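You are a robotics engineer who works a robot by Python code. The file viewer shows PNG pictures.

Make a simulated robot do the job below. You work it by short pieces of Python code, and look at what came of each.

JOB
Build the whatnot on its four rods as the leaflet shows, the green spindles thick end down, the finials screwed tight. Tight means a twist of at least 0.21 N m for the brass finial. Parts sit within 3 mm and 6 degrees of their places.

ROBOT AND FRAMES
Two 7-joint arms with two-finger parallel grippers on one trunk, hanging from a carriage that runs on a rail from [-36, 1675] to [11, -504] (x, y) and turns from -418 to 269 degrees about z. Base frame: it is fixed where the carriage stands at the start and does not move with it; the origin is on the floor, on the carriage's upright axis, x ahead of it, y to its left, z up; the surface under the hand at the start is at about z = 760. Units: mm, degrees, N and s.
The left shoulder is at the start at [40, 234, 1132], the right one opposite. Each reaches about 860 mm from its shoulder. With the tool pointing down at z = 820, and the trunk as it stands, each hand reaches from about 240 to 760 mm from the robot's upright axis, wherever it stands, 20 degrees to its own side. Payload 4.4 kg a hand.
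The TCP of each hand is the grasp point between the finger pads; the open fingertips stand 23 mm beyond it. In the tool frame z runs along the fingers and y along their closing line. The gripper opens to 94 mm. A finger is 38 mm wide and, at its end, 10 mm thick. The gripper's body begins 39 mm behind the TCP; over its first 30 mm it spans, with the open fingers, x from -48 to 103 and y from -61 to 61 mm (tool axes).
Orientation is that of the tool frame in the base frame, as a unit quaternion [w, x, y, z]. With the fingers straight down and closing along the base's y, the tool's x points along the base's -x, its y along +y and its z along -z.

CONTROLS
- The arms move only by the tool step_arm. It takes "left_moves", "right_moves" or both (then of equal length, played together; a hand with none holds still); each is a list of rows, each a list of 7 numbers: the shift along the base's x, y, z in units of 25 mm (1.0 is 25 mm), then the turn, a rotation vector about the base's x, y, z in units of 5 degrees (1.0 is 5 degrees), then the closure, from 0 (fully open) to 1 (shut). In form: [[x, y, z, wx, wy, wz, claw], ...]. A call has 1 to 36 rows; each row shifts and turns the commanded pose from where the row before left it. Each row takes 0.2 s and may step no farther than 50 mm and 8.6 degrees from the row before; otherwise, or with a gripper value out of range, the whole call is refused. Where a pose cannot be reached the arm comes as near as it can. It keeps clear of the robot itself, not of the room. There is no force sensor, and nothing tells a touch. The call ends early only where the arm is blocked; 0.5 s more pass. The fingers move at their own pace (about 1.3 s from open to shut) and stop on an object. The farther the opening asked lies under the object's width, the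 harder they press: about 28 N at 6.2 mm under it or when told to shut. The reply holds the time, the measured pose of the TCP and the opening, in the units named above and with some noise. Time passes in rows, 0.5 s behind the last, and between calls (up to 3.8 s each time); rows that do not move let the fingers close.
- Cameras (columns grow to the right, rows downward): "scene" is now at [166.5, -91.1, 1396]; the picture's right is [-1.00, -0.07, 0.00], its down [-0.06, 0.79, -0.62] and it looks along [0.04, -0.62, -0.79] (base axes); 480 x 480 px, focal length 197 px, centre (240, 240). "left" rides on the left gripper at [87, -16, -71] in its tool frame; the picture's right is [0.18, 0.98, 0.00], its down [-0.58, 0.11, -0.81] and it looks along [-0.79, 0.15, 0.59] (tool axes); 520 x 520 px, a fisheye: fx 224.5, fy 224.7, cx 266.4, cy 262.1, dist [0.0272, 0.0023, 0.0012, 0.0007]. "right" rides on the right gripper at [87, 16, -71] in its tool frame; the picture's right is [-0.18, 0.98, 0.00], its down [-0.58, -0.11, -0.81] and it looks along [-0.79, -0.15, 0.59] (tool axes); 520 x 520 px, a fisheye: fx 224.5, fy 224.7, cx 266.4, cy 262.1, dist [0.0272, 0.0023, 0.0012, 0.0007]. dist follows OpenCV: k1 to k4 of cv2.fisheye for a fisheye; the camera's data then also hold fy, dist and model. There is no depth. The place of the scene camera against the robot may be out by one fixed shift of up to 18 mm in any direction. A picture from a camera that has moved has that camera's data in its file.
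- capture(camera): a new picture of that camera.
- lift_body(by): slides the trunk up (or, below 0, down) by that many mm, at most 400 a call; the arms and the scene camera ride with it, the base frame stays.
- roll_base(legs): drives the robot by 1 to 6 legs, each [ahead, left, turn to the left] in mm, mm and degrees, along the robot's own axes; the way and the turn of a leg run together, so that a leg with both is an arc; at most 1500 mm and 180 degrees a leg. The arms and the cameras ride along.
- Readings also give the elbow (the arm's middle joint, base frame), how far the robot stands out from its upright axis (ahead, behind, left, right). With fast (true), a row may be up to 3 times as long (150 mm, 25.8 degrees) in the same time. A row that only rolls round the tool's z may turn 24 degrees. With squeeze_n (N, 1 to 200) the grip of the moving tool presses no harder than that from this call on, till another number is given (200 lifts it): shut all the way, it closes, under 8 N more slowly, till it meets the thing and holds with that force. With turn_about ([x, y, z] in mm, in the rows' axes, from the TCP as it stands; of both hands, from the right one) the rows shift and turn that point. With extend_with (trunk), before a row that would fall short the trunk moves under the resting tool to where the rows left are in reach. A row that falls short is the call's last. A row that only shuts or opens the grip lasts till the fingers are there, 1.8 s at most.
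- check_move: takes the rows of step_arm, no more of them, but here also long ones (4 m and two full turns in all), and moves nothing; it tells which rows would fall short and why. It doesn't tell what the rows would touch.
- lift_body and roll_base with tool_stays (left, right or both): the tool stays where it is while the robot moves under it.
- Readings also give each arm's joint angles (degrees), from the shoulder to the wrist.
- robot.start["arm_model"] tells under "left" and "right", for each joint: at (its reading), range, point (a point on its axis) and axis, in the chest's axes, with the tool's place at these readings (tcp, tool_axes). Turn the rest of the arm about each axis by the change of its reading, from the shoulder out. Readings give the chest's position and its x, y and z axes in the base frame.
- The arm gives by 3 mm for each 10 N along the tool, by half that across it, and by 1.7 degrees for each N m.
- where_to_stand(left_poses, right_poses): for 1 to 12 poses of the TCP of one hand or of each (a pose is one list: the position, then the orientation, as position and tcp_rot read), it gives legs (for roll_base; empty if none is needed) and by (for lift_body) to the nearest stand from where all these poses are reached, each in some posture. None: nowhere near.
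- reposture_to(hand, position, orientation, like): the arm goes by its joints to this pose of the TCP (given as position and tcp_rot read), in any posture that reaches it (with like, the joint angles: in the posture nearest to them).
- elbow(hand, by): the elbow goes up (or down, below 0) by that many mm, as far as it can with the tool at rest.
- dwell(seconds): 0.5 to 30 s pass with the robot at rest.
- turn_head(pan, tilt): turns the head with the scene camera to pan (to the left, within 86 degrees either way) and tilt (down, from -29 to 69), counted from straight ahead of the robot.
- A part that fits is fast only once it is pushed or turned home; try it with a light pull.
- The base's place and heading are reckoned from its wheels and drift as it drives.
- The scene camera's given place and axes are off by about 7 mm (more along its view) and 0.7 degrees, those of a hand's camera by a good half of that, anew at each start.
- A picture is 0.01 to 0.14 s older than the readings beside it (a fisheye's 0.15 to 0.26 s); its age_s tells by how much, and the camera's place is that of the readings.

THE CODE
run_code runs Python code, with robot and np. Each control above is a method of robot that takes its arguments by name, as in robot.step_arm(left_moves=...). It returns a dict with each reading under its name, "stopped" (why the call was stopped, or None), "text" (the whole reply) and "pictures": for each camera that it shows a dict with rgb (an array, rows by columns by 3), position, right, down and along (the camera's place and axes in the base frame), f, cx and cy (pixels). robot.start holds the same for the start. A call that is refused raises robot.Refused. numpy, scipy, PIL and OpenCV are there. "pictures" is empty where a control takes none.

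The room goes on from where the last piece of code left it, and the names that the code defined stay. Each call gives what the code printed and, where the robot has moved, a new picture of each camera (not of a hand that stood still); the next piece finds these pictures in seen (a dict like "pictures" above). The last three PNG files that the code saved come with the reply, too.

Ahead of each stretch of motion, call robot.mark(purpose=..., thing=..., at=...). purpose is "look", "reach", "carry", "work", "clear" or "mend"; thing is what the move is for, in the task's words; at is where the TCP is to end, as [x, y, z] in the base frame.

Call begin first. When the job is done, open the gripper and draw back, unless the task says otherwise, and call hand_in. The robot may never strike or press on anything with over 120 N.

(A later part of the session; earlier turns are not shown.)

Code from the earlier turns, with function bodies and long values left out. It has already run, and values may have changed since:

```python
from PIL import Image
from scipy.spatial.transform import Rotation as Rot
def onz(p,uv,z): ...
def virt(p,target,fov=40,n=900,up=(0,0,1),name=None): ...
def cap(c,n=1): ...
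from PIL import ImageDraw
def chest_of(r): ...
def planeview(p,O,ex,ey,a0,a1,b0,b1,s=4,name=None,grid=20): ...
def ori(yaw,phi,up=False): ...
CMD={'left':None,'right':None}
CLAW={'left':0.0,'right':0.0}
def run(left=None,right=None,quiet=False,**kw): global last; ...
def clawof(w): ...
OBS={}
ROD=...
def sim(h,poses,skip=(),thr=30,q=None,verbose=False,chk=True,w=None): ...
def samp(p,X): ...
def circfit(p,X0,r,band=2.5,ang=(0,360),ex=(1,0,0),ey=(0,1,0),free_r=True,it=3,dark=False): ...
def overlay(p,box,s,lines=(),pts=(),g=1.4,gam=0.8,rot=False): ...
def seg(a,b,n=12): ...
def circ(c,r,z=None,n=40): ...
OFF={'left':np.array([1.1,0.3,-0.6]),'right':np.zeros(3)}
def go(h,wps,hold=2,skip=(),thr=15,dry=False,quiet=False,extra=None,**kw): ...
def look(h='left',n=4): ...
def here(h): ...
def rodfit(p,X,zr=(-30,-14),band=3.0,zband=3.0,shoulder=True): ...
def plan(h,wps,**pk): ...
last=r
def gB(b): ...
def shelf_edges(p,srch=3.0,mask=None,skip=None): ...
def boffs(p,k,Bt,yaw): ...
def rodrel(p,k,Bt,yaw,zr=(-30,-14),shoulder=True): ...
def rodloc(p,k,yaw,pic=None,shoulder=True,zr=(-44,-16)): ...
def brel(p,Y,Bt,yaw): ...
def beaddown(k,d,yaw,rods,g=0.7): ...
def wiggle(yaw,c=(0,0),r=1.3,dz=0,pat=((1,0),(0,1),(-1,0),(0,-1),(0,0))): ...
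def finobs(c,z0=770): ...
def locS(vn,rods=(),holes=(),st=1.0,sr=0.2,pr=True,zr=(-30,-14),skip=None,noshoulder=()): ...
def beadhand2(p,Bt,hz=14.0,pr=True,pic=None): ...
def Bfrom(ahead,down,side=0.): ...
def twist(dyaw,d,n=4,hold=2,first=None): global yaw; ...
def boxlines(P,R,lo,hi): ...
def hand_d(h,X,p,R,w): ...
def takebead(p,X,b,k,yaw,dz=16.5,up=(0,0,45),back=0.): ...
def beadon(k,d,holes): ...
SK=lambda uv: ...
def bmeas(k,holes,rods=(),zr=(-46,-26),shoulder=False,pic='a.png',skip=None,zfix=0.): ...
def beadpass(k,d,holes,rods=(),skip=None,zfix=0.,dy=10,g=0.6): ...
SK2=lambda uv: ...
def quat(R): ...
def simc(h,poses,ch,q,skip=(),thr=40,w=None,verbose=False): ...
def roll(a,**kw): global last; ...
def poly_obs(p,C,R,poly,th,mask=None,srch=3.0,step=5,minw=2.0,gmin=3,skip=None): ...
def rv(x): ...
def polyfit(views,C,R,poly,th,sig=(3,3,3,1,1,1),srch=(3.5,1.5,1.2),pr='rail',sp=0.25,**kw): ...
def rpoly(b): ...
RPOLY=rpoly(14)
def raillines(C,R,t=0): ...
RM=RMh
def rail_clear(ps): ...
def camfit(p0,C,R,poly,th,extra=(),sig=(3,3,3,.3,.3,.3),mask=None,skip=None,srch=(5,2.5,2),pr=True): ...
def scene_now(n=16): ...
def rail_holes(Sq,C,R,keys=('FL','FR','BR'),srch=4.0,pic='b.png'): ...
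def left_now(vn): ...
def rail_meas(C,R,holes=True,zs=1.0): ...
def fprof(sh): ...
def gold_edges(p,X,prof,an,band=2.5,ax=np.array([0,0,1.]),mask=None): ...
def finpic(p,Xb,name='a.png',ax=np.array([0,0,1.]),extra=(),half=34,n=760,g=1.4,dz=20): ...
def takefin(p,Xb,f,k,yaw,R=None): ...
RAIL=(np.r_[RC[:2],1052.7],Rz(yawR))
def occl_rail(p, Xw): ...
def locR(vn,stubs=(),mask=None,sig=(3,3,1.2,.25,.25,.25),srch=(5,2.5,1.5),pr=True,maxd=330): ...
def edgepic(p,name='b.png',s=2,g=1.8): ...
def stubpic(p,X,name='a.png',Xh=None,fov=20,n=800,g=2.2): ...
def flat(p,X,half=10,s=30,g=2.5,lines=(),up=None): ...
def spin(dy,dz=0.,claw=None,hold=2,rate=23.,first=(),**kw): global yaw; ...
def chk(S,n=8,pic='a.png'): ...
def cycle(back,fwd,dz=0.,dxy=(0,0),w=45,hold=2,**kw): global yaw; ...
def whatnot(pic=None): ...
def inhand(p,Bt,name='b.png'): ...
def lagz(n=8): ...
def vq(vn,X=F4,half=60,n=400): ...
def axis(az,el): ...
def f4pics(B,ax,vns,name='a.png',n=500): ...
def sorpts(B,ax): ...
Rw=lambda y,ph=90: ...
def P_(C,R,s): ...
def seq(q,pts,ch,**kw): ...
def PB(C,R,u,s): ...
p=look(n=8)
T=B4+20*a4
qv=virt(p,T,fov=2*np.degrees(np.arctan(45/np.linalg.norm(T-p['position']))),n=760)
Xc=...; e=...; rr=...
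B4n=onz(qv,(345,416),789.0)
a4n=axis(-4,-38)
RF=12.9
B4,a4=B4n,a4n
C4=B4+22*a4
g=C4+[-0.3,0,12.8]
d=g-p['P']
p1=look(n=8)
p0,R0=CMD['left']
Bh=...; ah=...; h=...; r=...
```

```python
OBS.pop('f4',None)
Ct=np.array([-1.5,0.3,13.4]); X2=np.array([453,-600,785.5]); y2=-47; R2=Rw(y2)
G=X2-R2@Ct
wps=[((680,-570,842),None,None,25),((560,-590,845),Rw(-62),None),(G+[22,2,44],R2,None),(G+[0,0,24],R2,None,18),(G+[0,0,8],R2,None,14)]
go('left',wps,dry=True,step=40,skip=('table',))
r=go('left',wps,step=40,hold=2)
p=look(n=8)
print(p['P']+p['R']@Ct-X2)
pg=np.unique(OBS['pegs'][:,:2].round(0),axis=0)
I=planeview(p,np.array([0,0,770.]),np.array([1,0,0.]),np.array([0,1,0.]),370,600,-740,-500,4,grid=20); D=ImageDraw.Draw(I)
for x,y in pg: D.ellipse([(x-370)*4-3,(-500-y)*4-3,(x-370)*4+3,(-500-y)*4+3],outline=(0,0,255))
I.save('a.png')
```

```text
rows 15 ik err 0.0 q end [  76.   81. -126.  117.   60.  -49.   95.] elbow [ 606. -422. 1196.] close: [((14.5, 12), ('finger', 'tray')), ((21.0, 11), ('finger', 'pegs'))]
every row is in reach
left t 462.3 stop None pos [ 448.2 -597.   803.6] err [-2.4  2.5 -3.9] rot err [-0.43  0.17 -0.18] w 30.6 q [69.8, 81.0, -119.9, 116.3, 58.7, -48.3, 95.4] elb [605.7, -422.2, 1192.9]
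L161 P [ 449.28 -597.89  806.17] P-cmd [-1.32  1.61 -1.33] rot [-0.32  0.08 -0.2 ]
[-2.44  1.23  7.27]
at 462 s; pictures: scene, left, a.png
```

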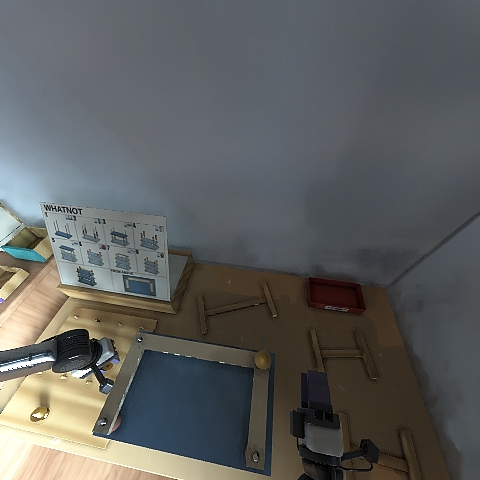

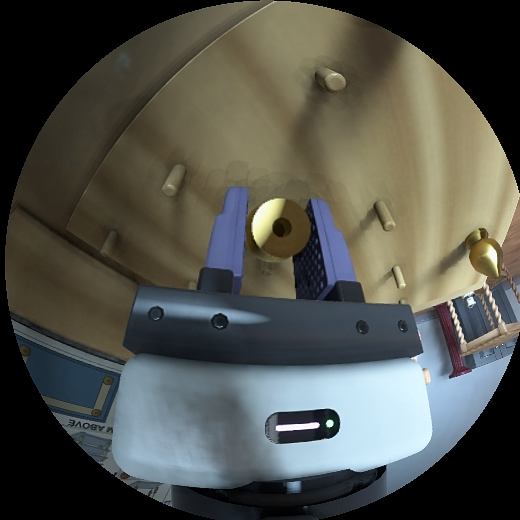

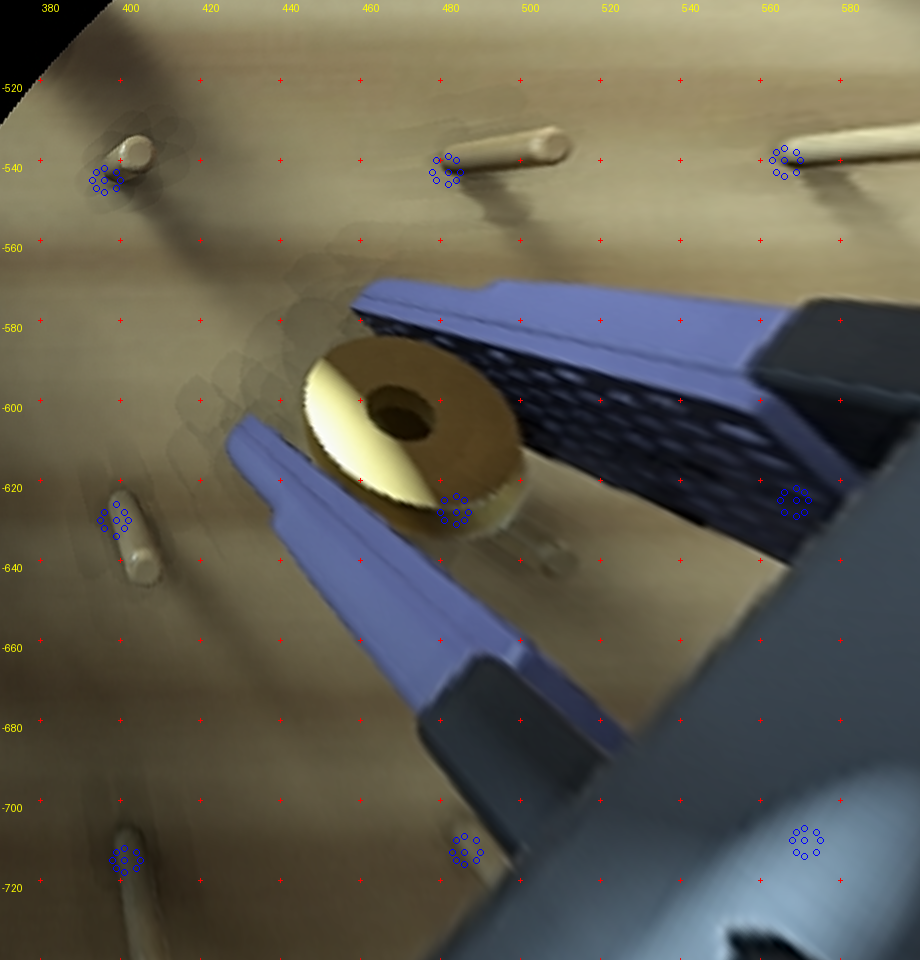

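```python
p0,R0=CMD['left']; c42=clawof(43)
r=run(left=[(p0+[0,0,-4.5],R0,1.),(p0+[0,0,-8],R0,1.),(p0+[0,0,-8],R0,1.)])
r=run(left=[(p0+[0,0,-8],R0,c42)]*3)
p3=look(n=8)
finpic(p3,p3['P']+p3['R']@(Bh+[0,1,0]),'a.png',ax=p3['R']@ah,half=45,g=1.5); print(p3['P']+p3['R']@Ct)
```

```text
left t 463.0 stop None pos [ 447.5 -597.9  796.9] err [-3.1  1.6 -2.6] rot err [-0.38 -0.34 -0.33] w 30.6 q [68.9, 79.9, -120.1, 115.4, 57.6, -47.8, 96.5] elb [600.3, -425.7, 1188.0]
left t 464.2 stop None pos [ 447.4 -597.9  796.8] err [-3.2  1.6 -2.7] rot err [-0.38 -0.34 -0.33] w 43.5 q [68.9, 79.9, -120.1, 115.4, 57.6, -47.8, 96.6] elb [600.3, -425.7, 1188.0]
L162 P [ 449.29 -598.64  799.29] P-cmd [-1.31  0.85 -0.21] rot [-0.3  -0.49 -0.19]
[ 450.7  -599.52  785.9 ]
at 464 s; pictures: scene, left, a.png
```

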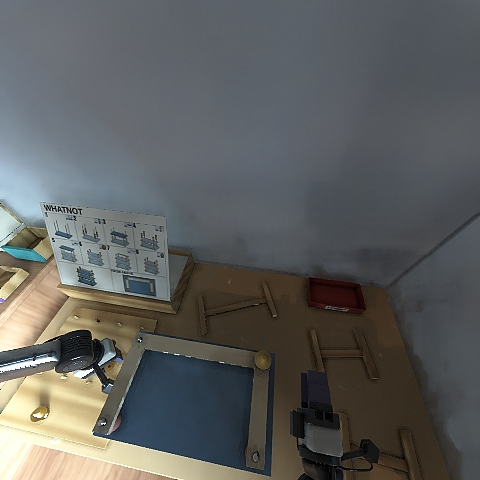

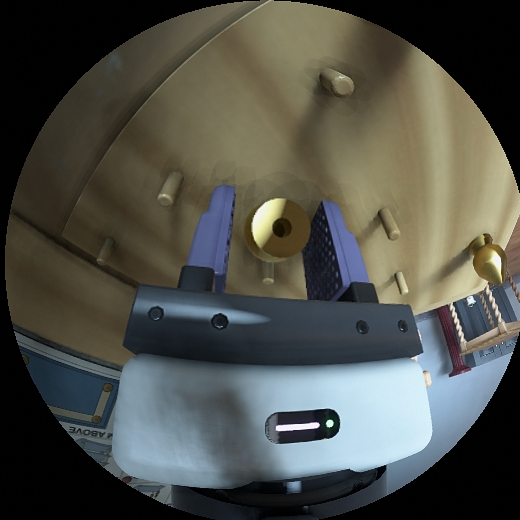

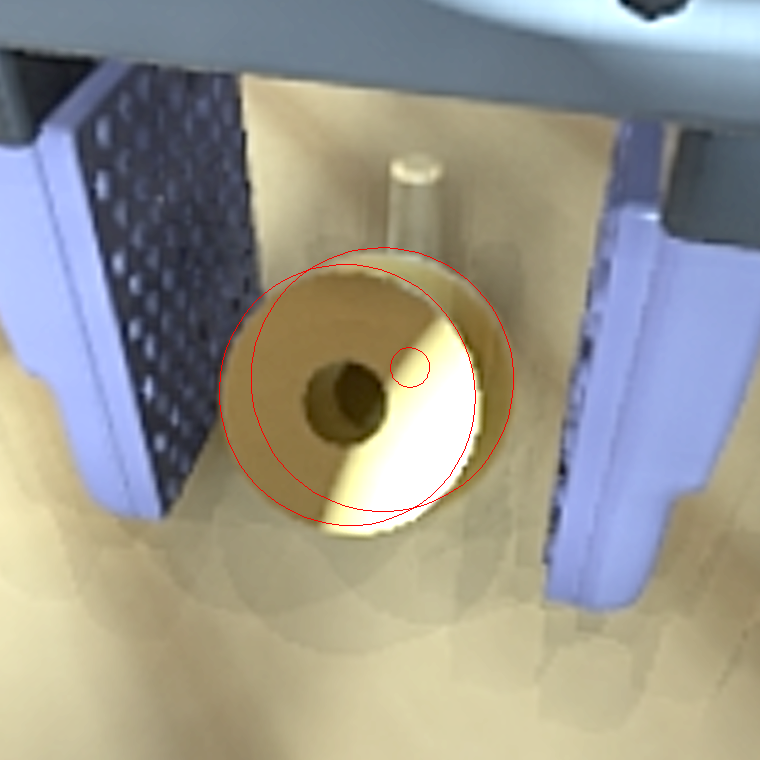

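```python
B5=p3['P']+p3['R']@(Bh+[0.5,1,0.4]); a5=p3['R']@ah; C5=B5+22*a5; print(B5,a5,C5)
off=CMD['left'][0]-p3['P']   # command minus camera pose
def pv(ph,u,s,up): R=Rw(y2,ph); return (PB(C5,R,u,s)+[0,0,up]+off+OFF['left'],R,None)
wps=[pv(105,-5,14.5,5),pv(120,-8,15.5,7),pv(135,-8,15.5,7),pv(150,-8,15,6)]
go('left',wps,dry=True,rstep=7,skip=('table',))
robot.mark(purpose='reach',thing='lying brass finial',at=PB(C5,Rw(y2,150),-8,15).tolist())
r=go('left',wps,rstep=7,hold=3)
p4=look(n=8)
finpic(p4,B5,'a.png',ax=a5,half=45,g=1.5); print(p4['R'].T@(C5-p4['P']),p4['R'].T@a5)
```

```text
[ 437.81 -587.19  799.2 ] [ 0.58 -0.53 -0.61] [ 450.6  -598.96  785.72]
rows 12 ik err 0.0 q end [  63.   66. -116.   75.  140.  -83.   32.] elbow [ 571. -501. 1145.] close: [((6.9, 0), ('finger', 'tray')), ((14.8, 11), ('body', 'pegs')), ((19.4, 11), ('finger', 'pegs')), ((21.5, 11), ('box', 'tray')), ((26.0, 11), ('box', 'pegs'))]
every row is in reach
left t 466.9 stop None pos [ 455.4 -605.   803.1] err [-3.09  0.94 -3.26] rot err [-0.69  0.07  0.06] w 43.5 q [60.3, 66.4, -112.9, 75.7, 138.3, -82.7, 32.3] elb [573.9, -495.8, 1140.7]
L163 P [ 456.96 -605.26  803.98] P-cmd [-1.53  0.68 -2.38] rot [-0.68 -0.05  0.22]
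[-11.19   0.46  16.98] [-0.93  0.01 -0.37]
at 467 s; pictures: scene, left, a.png
```

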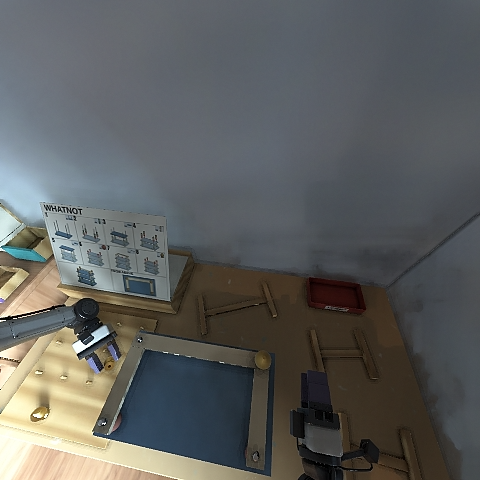

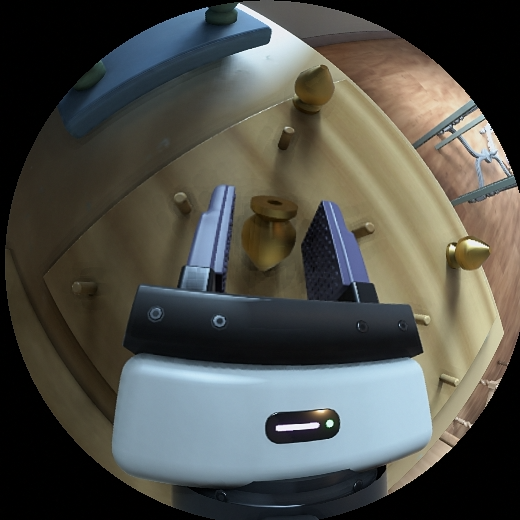

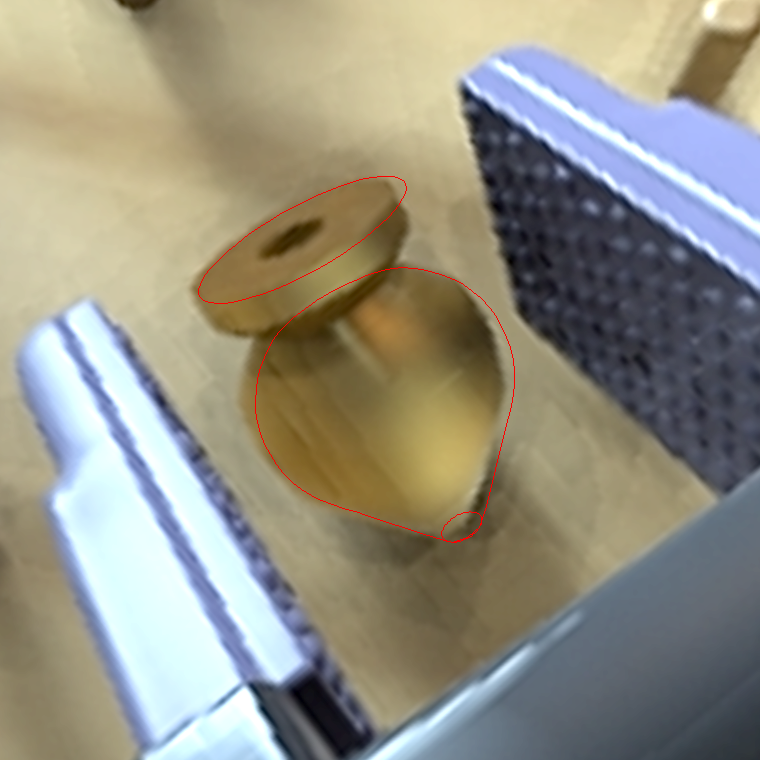

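```python
Cn=p4['R'].T@(C5-p4['P'])+[0,-1.1,0]; d=p4['R']@(Cn-np.array([-8,0,14.8])); print(d)
p0,R0=CMD['left']
r=run(left=[(p0+d*0.6,R0,c42)]+[(p0+d,R0,c42)]*3)
p5=look(n=8)
finpic(p5,B5-1.1*p4['R'][:,1],'a.png',ax=a5,half=45,g=1.5); print(p5['R'].T@(C5-1.1*p4['R'][:,1]-p5['P']))
```

```text
[-0.65 -0.32 -3.85]
left t 467.8 stop None pos [ 455.  -604.1  799.4] err [-2.84  2.16 -3.11] rot err [-0.73  0.08  0.2 ] w 43.5 q [62.3, 65.8, -116.2, 75.4, 139.7, -82.0, 31.4] elb [570.6, -498.6, 1141.7]
L164 P [ 456.17 -604.71  799.7 ] P-cmd [-1.67  1.55 -2.8 ] rot [-0.61 -0.15  0.16]
[-7.98 -0.59 13.99]
at 468 s; pictures: scene, left, a.png
```

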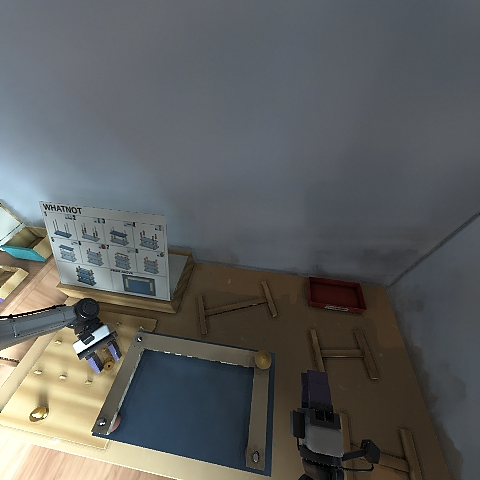

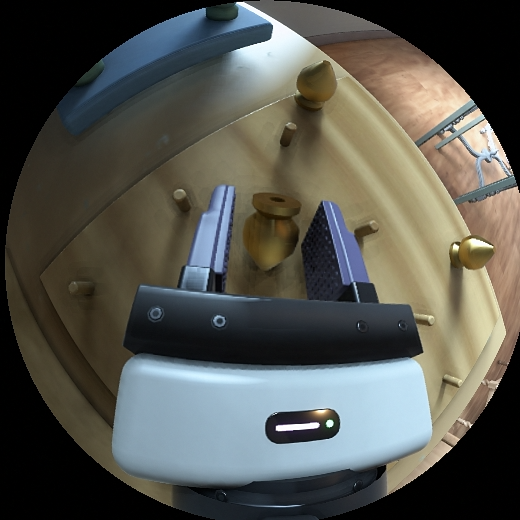

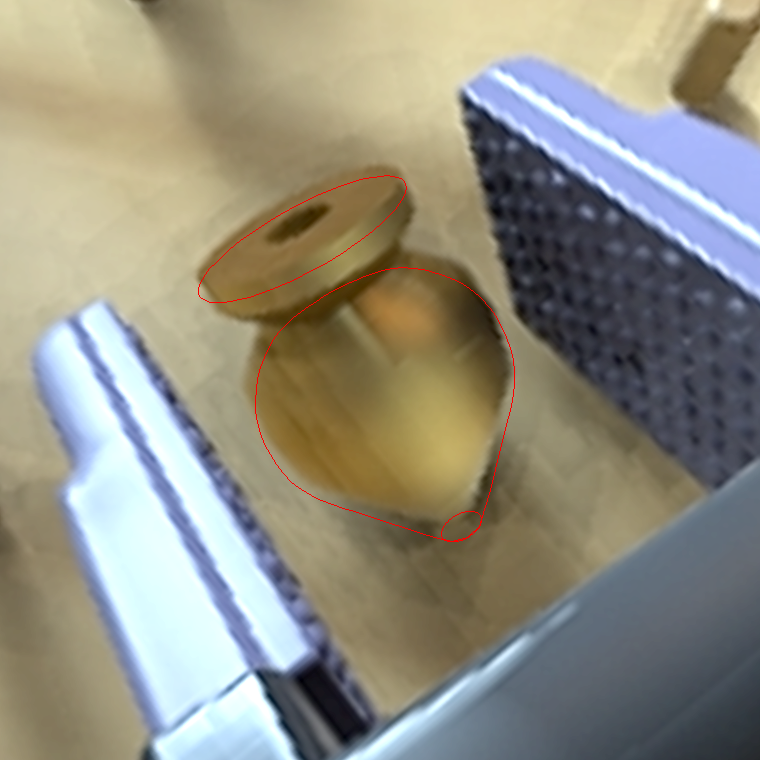

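```python
p0,R0=CMD['left']
r=run(left=[(p0,R0,1.0)]*3)
if r['left_gripper_width']>25:
    robot.mark(purpose='carry',thing='brass finial',at=[270,-490,1090])
    h=here('left'); r=go('left',[(h+[0,0,10],None,None,8),(h+[0,0,40],None,None,16)],hold=2,ease=False)
    p6=look(n=10)
    ah=p5['R'].T@a5; Ct=np.array([-7.2,0.3,15.5]); Bh=Ct-22*ah
    finpic(p6,p6['P']+p6['R']@Bh,'a.png',ax=p6['R']@ah,half=36,g=1.5); print(Bh,ah)
```

```text
left t 469.0 stop None pos [ 455.1 -604.   799.3] err [-2.74  2.26 -3.21] rot err [-0.63  0.17 -0.4 ] w 30.2 q [62.3, 65.7, -116.2, 75.4, 139.4, -82.2, 31.3] elb [568.1, -500.6, 1138.8]
left t 470.4 stop None pos [ 454.4 -605.6  839.8] err [-3.44  0.66 -2.71] rot err [-0.68  0.02 -0.38] w 30.2 q [66.5, 70.6, -114.7, 82.3, 137.1, -84.2, 36.3] elb [585.9, -478.7, 1160.5]
L165 P [ 455.21 -606.86  840.27] P-cmd [-2.63 -0.59 -2.24] rot [-0.69 -0.17 -0.29]
[13.24  0.15 23.62] [-0.93  0.01 -0.37]
at 470 s; pictures: scene, left, a.png
```

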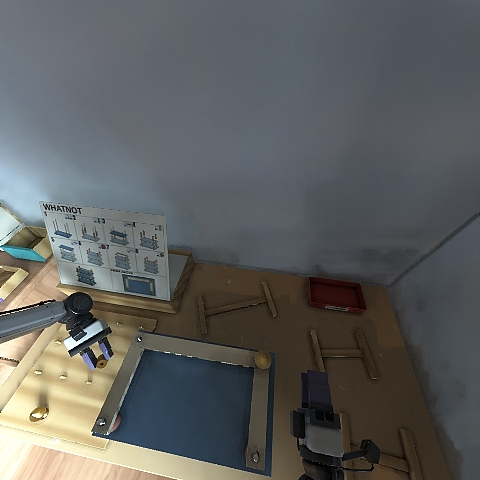

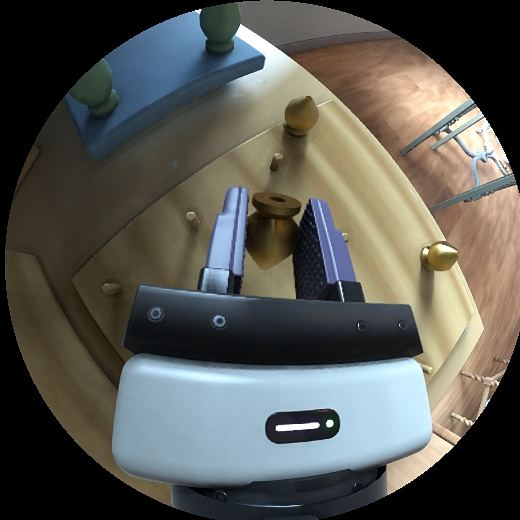

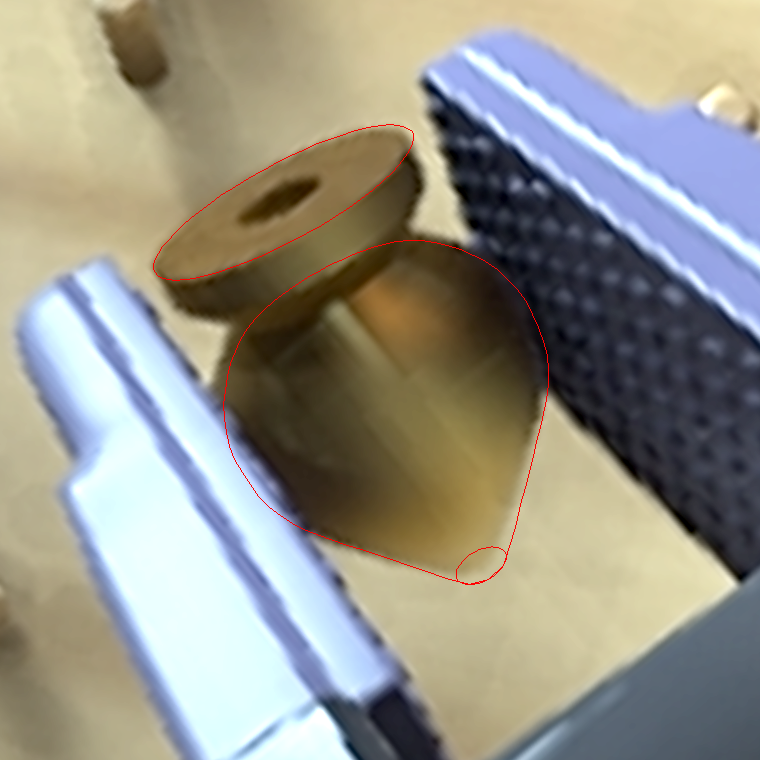

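```python
Bh=Bh+[0,-0.2,0]; ah=ah/np.linalg.norm(ah)
def upright(psi):
    R=ori(psi,22); v=R@ah; k=np.cross(v,[0,0,1]); return Rot.from_rotvec(k/np.linalg.norm(k)*np.arcsin(np.linalg.norm(k))).as_matrix()@R
psi=35; Ru=upright(psi); print(Ru@ah)
back=280
TF=ROD['FL']+[0,0,10]-Ru@Bh; print(TF)
pre=TF+[55,45,22]
wB=[((465,-630,920),ori(-35,125),None,30),((430,-690,1040),ori(0,70),None),(pre-[0,back,0],Ru,None)]
ps=plan('left',wB,step=40,rstep=8)
q=sim('left',ps,skip=('table',),w=30,thr=50,verbose=False)
ch=chest_of(last)
for f in np.linspace(0,1,5):
    simc('left',[(ps[-1][0]+[0,back*f,0],Ru,1.)],(ch[0]+[0,back*f,0],)+tuple(ch[1:]),q,w=30,thr=50)
    simc('right',[(CMD['right'][0]+[0,back*f,0],CMD['right'][1],CLAW['right'])],(ch[0]+[0,back*f,0],)+tuple(ch[1:]),np.array(last['right_joint angles']),thr=50)
ch2=(ch[0]+[0,back,0],)+tuple(ch[1:])
q=seq(q,[(pre,Ru),(TF,Ru),(TF-[0,0,16],Ru)],ch2,w=30,thr=25)
Tc=np.r_[ROD['FL'][:2],1052.7+5.1+22]
q=seq(q,[(TF-[0,0,16],Ru),(Tc+[0,0,8]-ori(15,50)[:,2]*10,ori(15,50)),(Tc+[0,0,8],ori(-40,90)),(Tc+[0,0,6.5],ori(-105,90))],ch2,w=50,thr=25)
```

```text
[-0.  0.  1.]
[ 261.36 -492.97 1096.25]
rows 20 ik err 0.0 q end [  94.   92. -106.  138.   42.  -18.   41.] elbow [ 616. -363. 1227.] close: [((45.5, 0), ('finger', 'pegs'))]
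every row is in reach
rows 1 ik err 0.0 q end [  94.   92. -106.  138.   42.  -18.   41.] min [  94.   92. -106.  138.   42.  -18.   41.] max [  94.   92. -106.  138.   42.  -18.   41.] elbow [ 616. -363. 1227.] close: []
rows 1 ik err 0.0 q end [ 10.  39. -72. 143. -65. -80. -17.] min [ 10.  39. -72. 143. -65. -80. -17.] max [ 10.  39. -72. 143. -65. -80. -17.] elbow [-444. -401.  933.] close: [((28.6, 0), ('elbow', 'wall')), ((32.6, 0), ('upper', 'wall')), ((41.7, 0), ('box', 'shelfB')), ((45.0, 0), ('wrist', 'shelfB')), ((45.6, 0), ('fore2', 'wall'))]
rows 1 ik err 0.0 q end [  94.   92. -106.  138.   42.  -18.   41.] min [  94.   92. -106.  138.   42.  -18.   41.] max [  94.   92. -106.  138.   42.  -18.   41.] elbow [ 616. -293. 1227.] close: [((41.3, 0), ('finger', 'rodBL')), ((42.6, 0), ('finger', 'railT'))]
rows 1 ik err 0.0 q end [ 10.  39. -72. 143. -65. -80. -17.] min [ 10.  39. -72. 143. -65. -80. -17.] max [ 10.  39. -72. 143. -65. -80. -17.] elbow [-444. -331.  933.] close: [((28.8, 0), ('elbow', 'wall')), ((32.8, 0), ('upper', 'wall')), ((40.2, 0), ('box', 'shelfB')), ((45.8, 0), ('fore2', 'wall'))]
rows 1 ik err 0.0 q end [  94.   92. -106.  138.   42.  -18.   41.] min [  94.   92. -106.  138.   42.  -18.   41.] max [  94.   92. -106.  138.   42.  -18.   41.] elbow [ 616. -223. 1227.] close: [((43.1, 0), ('finger', 'railT'))]
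rows 1 ik err 0.0 q end [ 10.  39. -72. 143. -65. -80. -17.] min [ 10.  39. -72. 143. -65. -80. -17.] max [ 10.  39. -72. 143. -65. -80. -17.] elbow [-444. -261.  933.] close: [((29.3, 0), ('elbow', 'wall')), ((33.3, 0), ('upper', 'wall')), ((46.3, 0), ('fore2', 'wall'))]
rows 1 ik err 0.0 q end [  94.   92. -106.  138.   42.  -18.   41.] min [  94.   92. -106.  138.   42.  -18.   41.] max [  94.   92. -106.  138.   42.  -18.   41.] elbow [ 616. -153. 1227.] close: [((39.2, 0), ('finger', 'rodFL')), ((43.7, 0), ('finger', 'railT'))]
rows 1 ik err 0.0 q end [ 10.  39. -72. 143. -65. -80. -17.] min [ 10.  39. -72. 143. -65. -80. -17.] max [ 10.  39. -72. 143. -65. -80. -17.] elbow [-444. -191.  933.] close: [((29.0, 0), ('elbow', 'wall')), ((33.0, 0), ('upper', 'wall')), ((46.0, 0), ('fore2', 'wall'))]
rows 1 ik err 0.0 q end [  94.   92. -106.  138.   42.  -18.   41.] min [  94.   92. -106.  138.   42.  -18.   41.] max [  94.   92. -106.  138.   42.  -18.   41.] elbow [ 616.  -83. 1227.] close: []
rows 1 ik err 0.0 q end [ 10.  39. -72. 143. -65. -80. -17.] min [ 10.  39. -72. 143. -65. -80. -17.] max [ 10.  39. -72. 143. -65. -80. -17.] elbow [-444. -121.  933.] close: [((28.7, 0), ('elbow', 'wall')), ((32.7, 0), ('upper', 'wall')), ((45.7, 0), ('fore2', 'wall'))]
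rows 5 ik err 0.0 q end [  87.   77. -106.  133.   11.  -24.   72.] min [  87.   77. -108.  133.   11.  -24.   47.] max [  95.   90. -106.  138.   37.  -19.   72.] elbow [ 599. -176. 1220.] close: [((1.0, 4), ('finger', 'railT')), ((9.4, 4), ('finger', 'rodFL')), ((11.0, 4), ('finger', 'bFL'))]
rows 29 ik err 0.0 q end [ 106.   51. -109.  112.   97.  -81.  164.] min [  90.   51. -110.  112.   17.  -82.   64.] max [ 106.   77. -107.  135.   97.  -27.  164.] elbow [ 512. -315. 1297.] close: [((5.6, 0), ('finger', 'railT')), ((15.0, 0), ('finger', 'bFL')), ((19.4, 10), ('finger', 'rodFL'))]
at 470 s; pictures: scene
```

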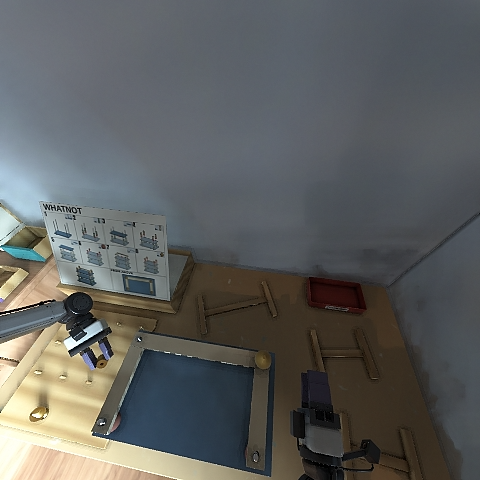

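```python
robot.mark(purpose='carry',thing='brass finial',at=TF.tolist())
r=go('left',wB,step=40,rstep=8,hold=0)
if r['left_gripper_width']>25 and not r['stopped']:
    r=roll(-back)
    p=look(n=8)
    p=locR(p['name'],sig=(4,4,1.5,.2,.2,.6),maxd=500,srch=(8,4,2,1.5),mask=RM)
    edgepic(p)
    finpic(p,p['P']+p['R']@Bh,'a.png',ax=p['R']@ah,half=36,g=1.5)
    print(r['left_gripper_width'],p['R']@ah)
```

```text
left t 474.8 stop None pos [ 312.7 -726.2 1112.8] err [-2.56  2.07 -6.05] rot err [-0.34  0.22 -0.11] w 30.2 q [86.0, 92.0, -99.5, 138.9, 36.0, -17.5, 46.8] elb [616.5, -363.0, 1229.6]
roll None [   5.4 -304.1  -90.2] [  0.4 -20.3 -90.4] [('left', array([-2.38, -0.86, -5.55]), array([-0.44,  0.06,  0.09])), ('right', array([ 3.38, -5.18, -1.01]), array([-0.49, -0.01,  0.15]))] [-449.7, -123.8, 933.4] [0.2, -25.0, 1236.3]
L166 P [ 305.47 -447.54 1113.61] P-cmd [-3.3  -1.99 -5.23] rot [-0.35  0.16  0.  ]
L166 d [ 0.76 -5.3  -0.19 -0.02  0.15 -0.04] n 265 192 med px 0.31 P [ 306.24 -452.84 1113.42]
30.2 [0.01 0.01 1.  ]
at 477 s; pictures: scene, right, left, b.png, a.png
```

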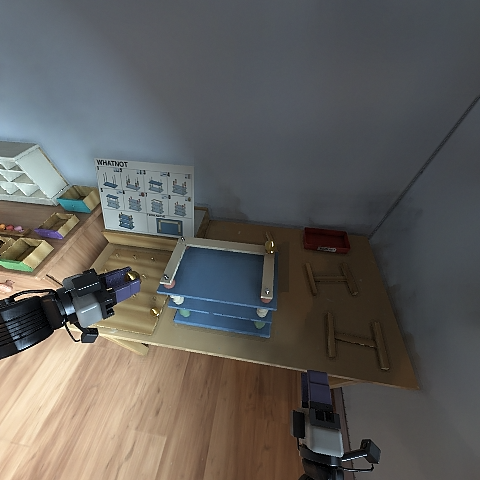

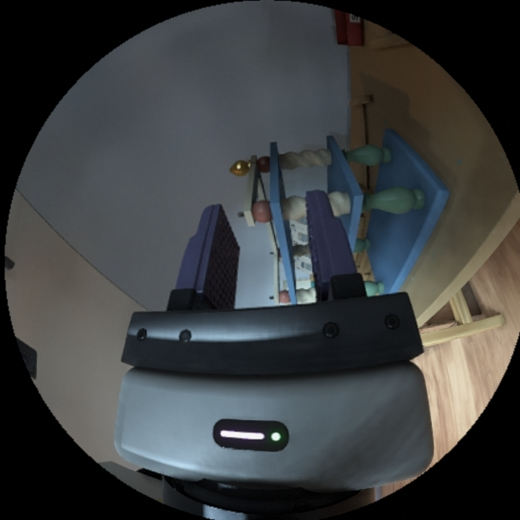

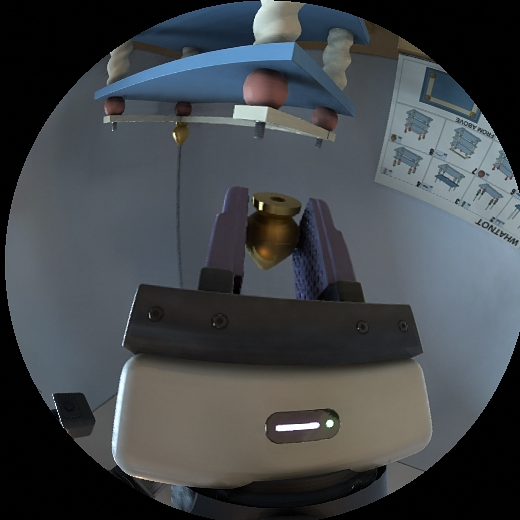

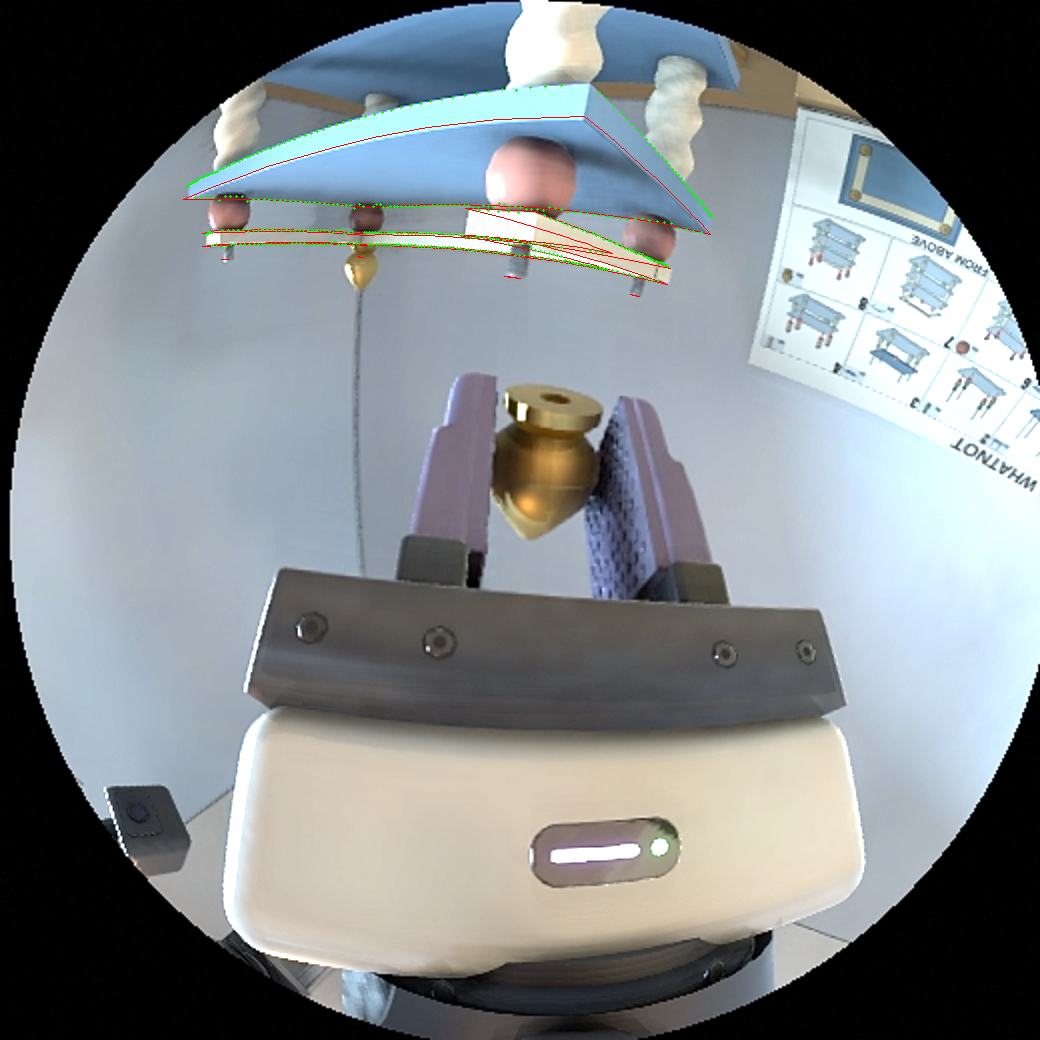

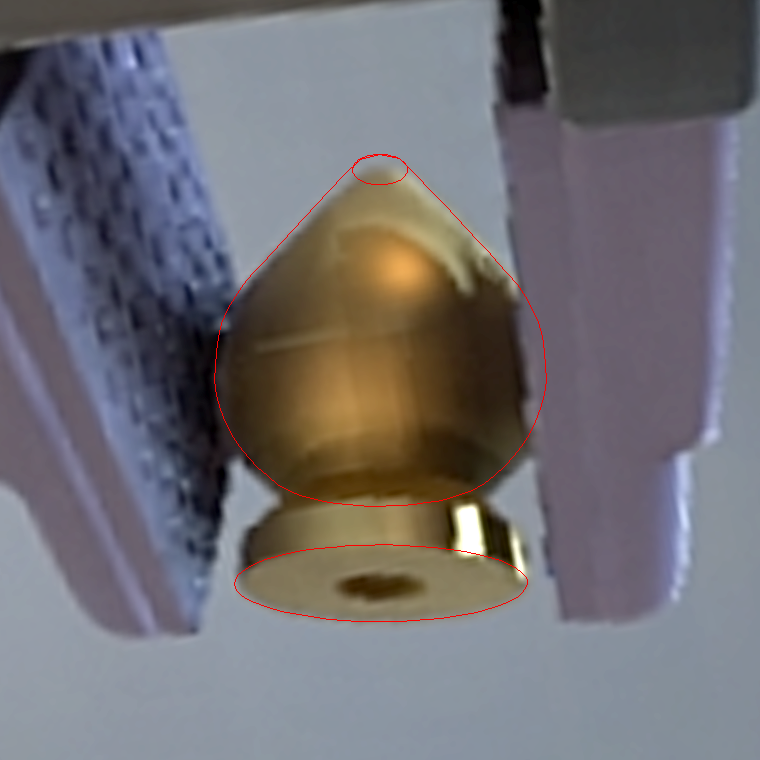

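```python
pPre=p
def stubside(p,X,zr=(-9,-2.5),band=2.5):
    X2,rr=rodfit(p,X,zr=zr,band=band,shoulder=False); return X2,rr
Xs,rr=stubside(p,ROD['FL']); print(Xs-ROD['FL'],rr)
tgt=np.r_[Xs[:2],1064.5+8]
# also take out the small lean the picture shows
Rc=CMD['left'][1]; v=p['R']@ah; k=np.cross(v,[0,0,1]); Rn=Rot.from_rotvec(k).as_matrix()@Rc
d=tgt-(p['P']+Rot.from_rotvec(k).as_matrix()@p['R']@Bh); print(d,np.degrees(k))
h=here('left')
r=go('left',[(h+[d[0]*0.75,d[1]*0.75,d[2]*0.4],Rn,None,22),(h+d,Rn,None,10)],hold=3)
p=look(n=10); p=locR(p['name'],sig=(8,8,1.5,.2,.2,.6),maxd=500,srch=(8,4,2,1.5),mask=RM)
Xh=p['P']+p['R']@Bh; print(Xh-ROD['FL'],p['R']@ah)
def sidepic(p,X,Xh,name='a.png',half=26,n=900,g=1.6):
    T=np.r_[X[:2],1066]; q=virt(p,T,fov=2*np.degrees(np.arctan(half/np.linalg.norm(T-p['position']))),n=n); C,R=RAIL
    L=[seg(C+R@np.r_[RPOLY[i],z],C+R@np.r_[RPOLY[(i+1)%8],z]) for z in(0,-10) for i in (0,6,7)]
    overlay(q,(0,0,n,n),1,L+[circ(X,2.8),circ(X,4,X[2]-1.2),circ(X,4,1052.7),circ(Xh,RF),circ(Xh,4.1)],g=g).save(name)
sidepic(p,ROD['FL'],Xh); edgepic(p)
```

```text
[ 1.09 -0.71  0.  ] 3.8000000000000003
[-43.73 -40.88 -19.89] [ 0.37 -0.31  0.  ]
left t 478.7 stop None pos [ 260.7 -487.9 1093.2] err [-4.34 -1.47 -5.76] rot err [-0.41  0.22 -0.1 ] w 30.2 q [81.8, 80.0, -97.8, 134.8, 19.6, -23.5, 63.4] elb [597.3, -160.9, 1220.2]
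L167 P [ 262.27 -488.89 1094.34] P-cmd [-2.77 -2.46 -4.61] rot [-0.43  0.34 -0.05]
L167 d [ 1.45 -3.66 -1.31  0.27  0.01 -0.09] n 246 181 med px 0.28 P [ 263.72 -492.55 1093.03]
[2.26 0.55 6.74] [ 0. -0.  1.]
at 479 s; pictures: scene, left, a.png, b.png
```

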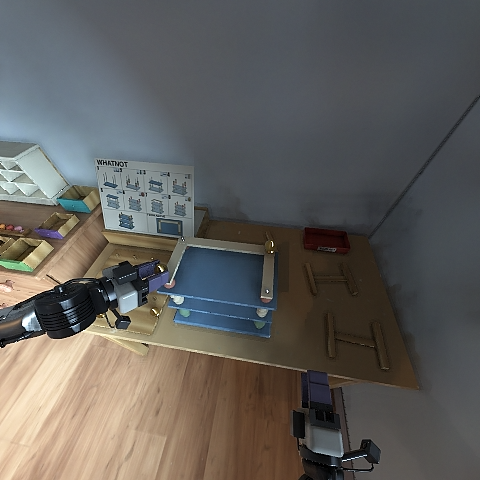

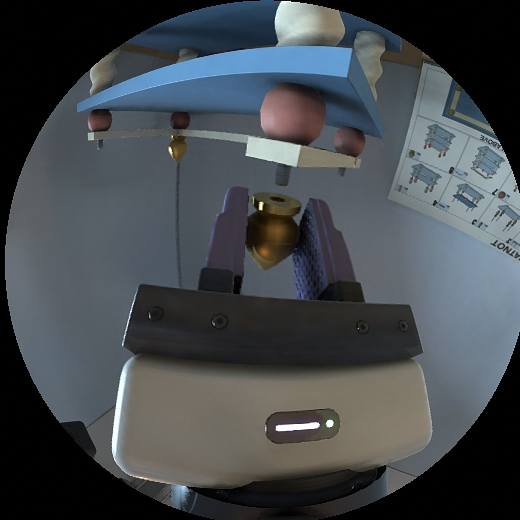

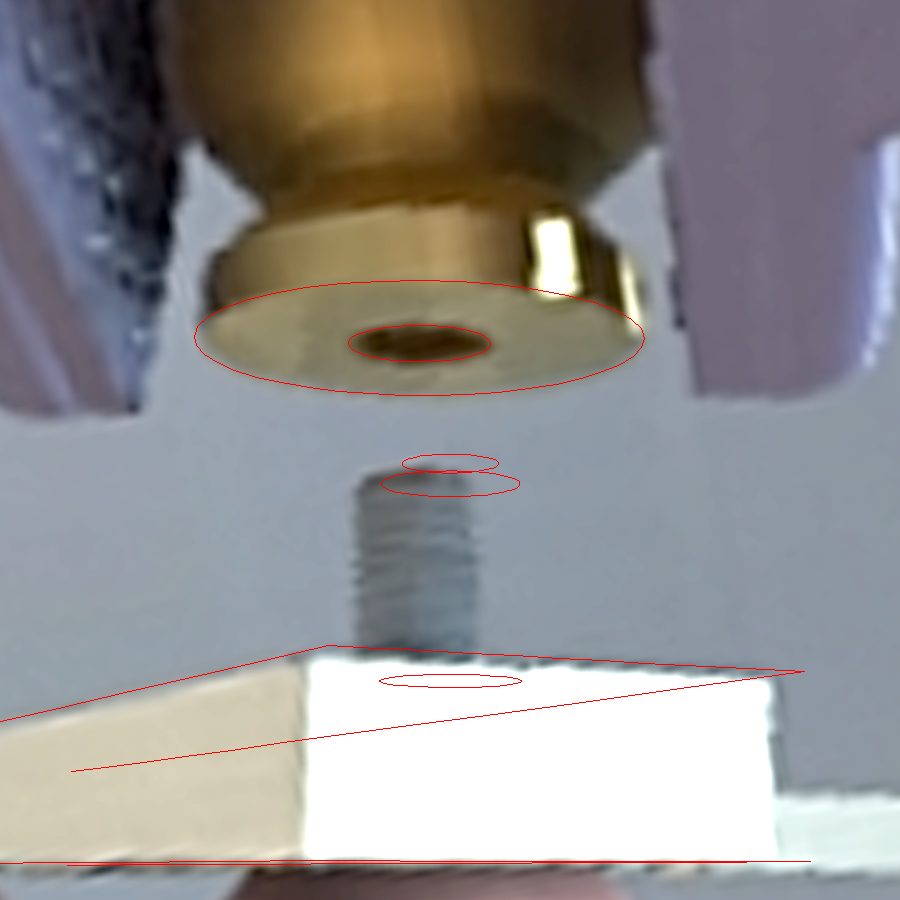

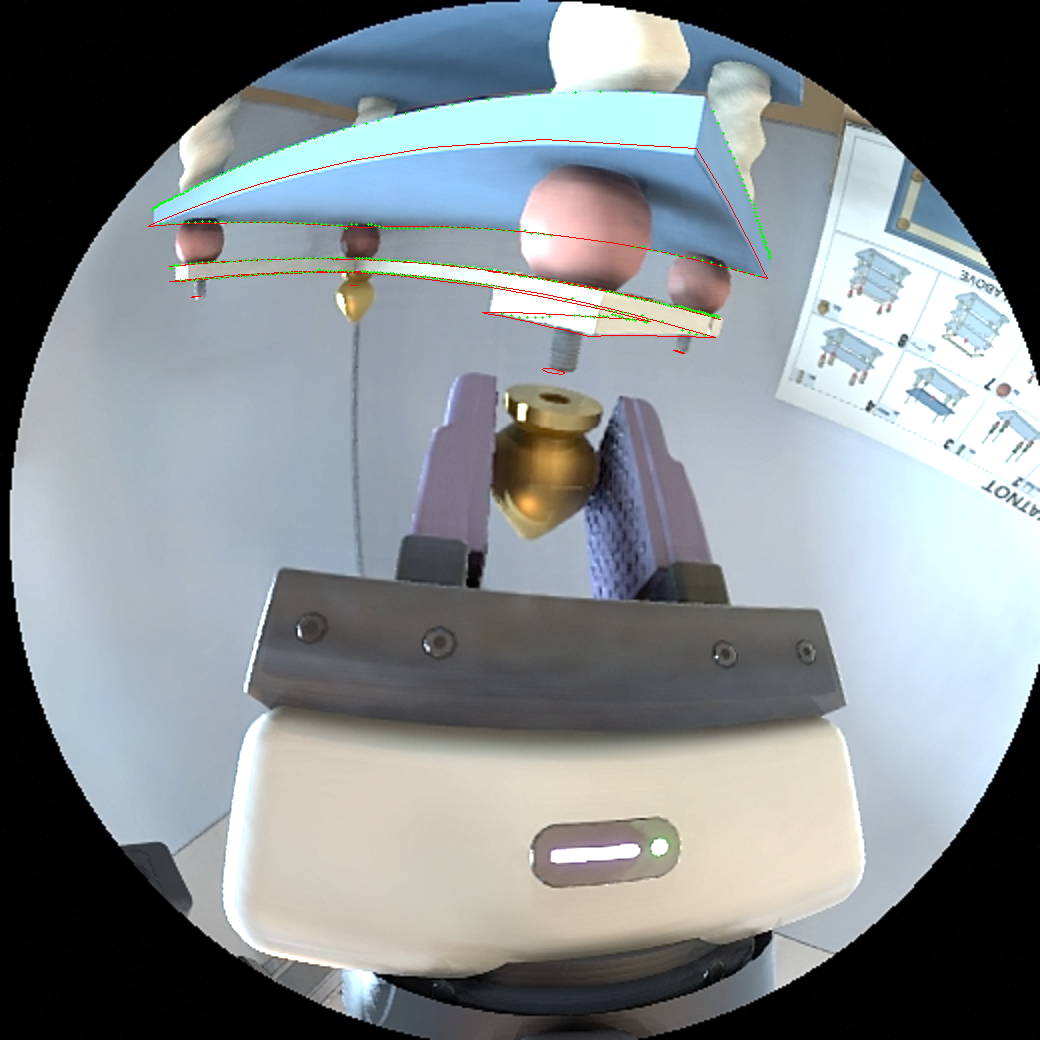

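```python
RF=12.75
pr_=look('right',n=16)
sc=cap('scene',16)
ims=[]
for q0 in (pr_,sc):
    T=np.r_[ROD['FL'][:2],1070]; q=virt(q0,T,fov=2*np.degrees(np.arctan(70/np.linalg.norm(T-q0['position']))),n=700)
    ims.append(overlay(q,(0,0,700,700),1,[circ(ROD['FL'],4),circ(Xh,RF)],g=1.5))
W=Image.new('RGB',(1400,700)); [W.paste(im,(700*i,0)) for i,im in enumerate(ims)]; W.save('a.png')
```

```text
R168 P [-129.12 -344.09  999.27] P-cmd [ 1.46 -5.27 -0.14] rot [-0.53 -0.15  0.19]
at 479 s; pictures: a.png
```

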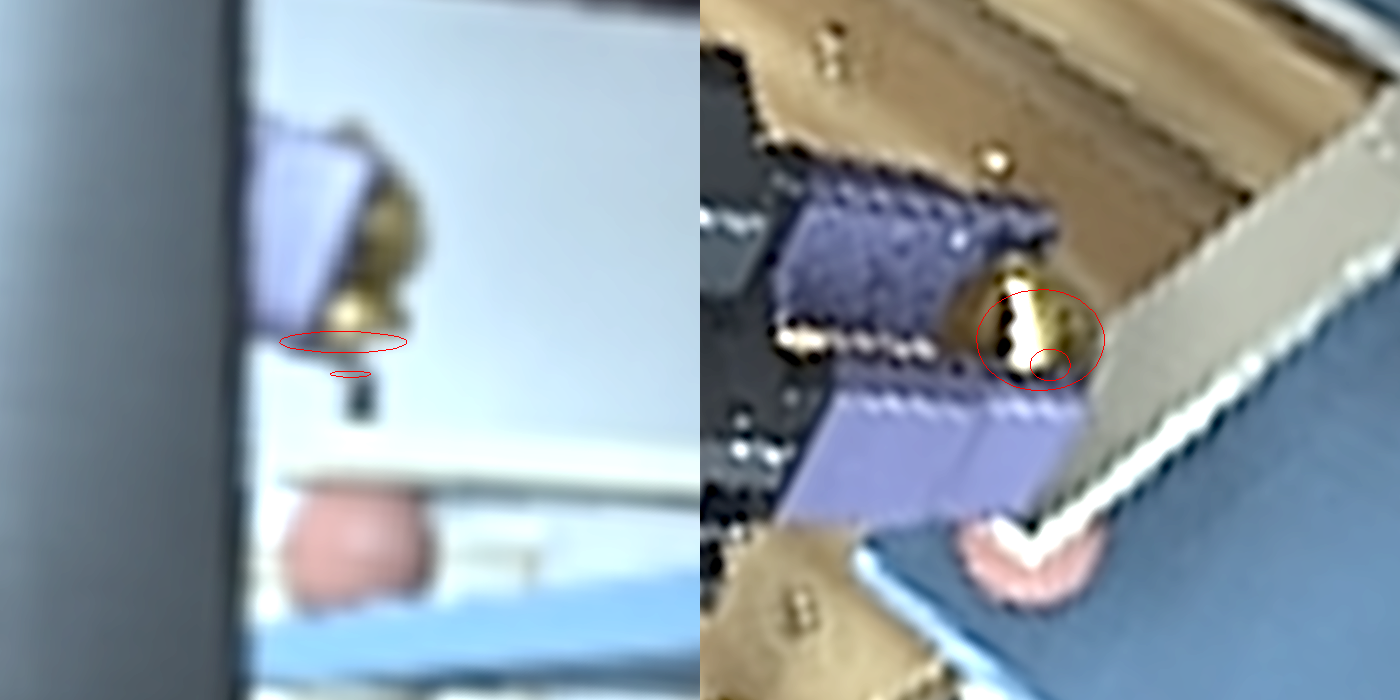

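```python
import matplotlib
matplotlib.use('Agg')
import matplotlib.pyplot as plt
def rprof(pr_,X,zs,half=26):
    a=X-pr_['position']; a[2]=0; a/=np.linalg.norm(a); r=np.cross(a,[0,0,1]); t=np.arange(-half,half,0.1)
    return t,samp(pr_,np.r_[X[:2],0]+t[None,:,None]*r+np.asarray(zs)[:,None,None]*np.array([0,0,1.])).mean(0),r
fig,ax=plt.subplots(4,1,figsize=(10,10))
for A,(nm,zs) in zip(ax,[('stub',np.linspace(1058,1063,6)),('flange',np.linspace(1075,1077,4)),('belly',np.linspace(1090,1095,6)),('tip',np.linspace(1112,1115,4))]):
    t,I,rr_=rprof(pr_,ROD['FL'],zs); [A.plot(t,I[:,i],c) for i,c in enumerate('rgb')]; A.set_title(nm); A.grid(); A.set_xticks(np.arange(-24,25,2))
plt.tight_layout(); plt.savefig('a.png',dpi=90); plt.close(); print(rr_)
```

```text
Traceback (most recent call last):
  File "code264", line 1, in <module>
    import matplotlib
ModuleNotFoundError: No module named 'matplotlib'
at 479 s; pictures: none, as the robot has not moved
```

```python
def rprof(pr_,X,zs,half=26):
    a=X-pr_['position']; a[2]=0; a/=np.linalg.norm(a); r=np.cross(a,[0,0,1]); t=np.arange(-half,half,0.1)
    return t,samp(pr_,np.r_[X[:2],0]+t[None,:,None]*r+np.asarray(zs)[:,None,None]*np.array([0,0,1.])).mean(0),r
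W=Image.new('RGB',(1040,1040),'white'); D=ImageDraw.Draw(W)
for j,(nm,zs) in enumerate([('stub',np.linspace(1058,1063,6)),('flange',np.linspace(1075,1077,4)),('belly',np.linspace(1090,1095,6)),('tip',np.linspace(1112,1115,4))]):
    t,I,rr_=rprof(pr_,ROD['FL'],zs)
    for x in range(-24,25,2): D.line([(x+26)*20,j*260,(x+26)*20,j*260+255],fill=(220,220,220)); D.text(((x+26)*20+2,j*260+245),str(x),fill=0)
    for i,c in enumerate(['red','green','blue']): D.line([((x+26)*20,j*260+255-v) for x,v in zip(t,I[:,i])],fill=c)
    D.text((5,j*260+5),nm,fill=0)
W.save('a.png'); print(rr_)
```

```text
[-0.44 -0.9   0.  ]
at 479 s; pictures: a.png
```

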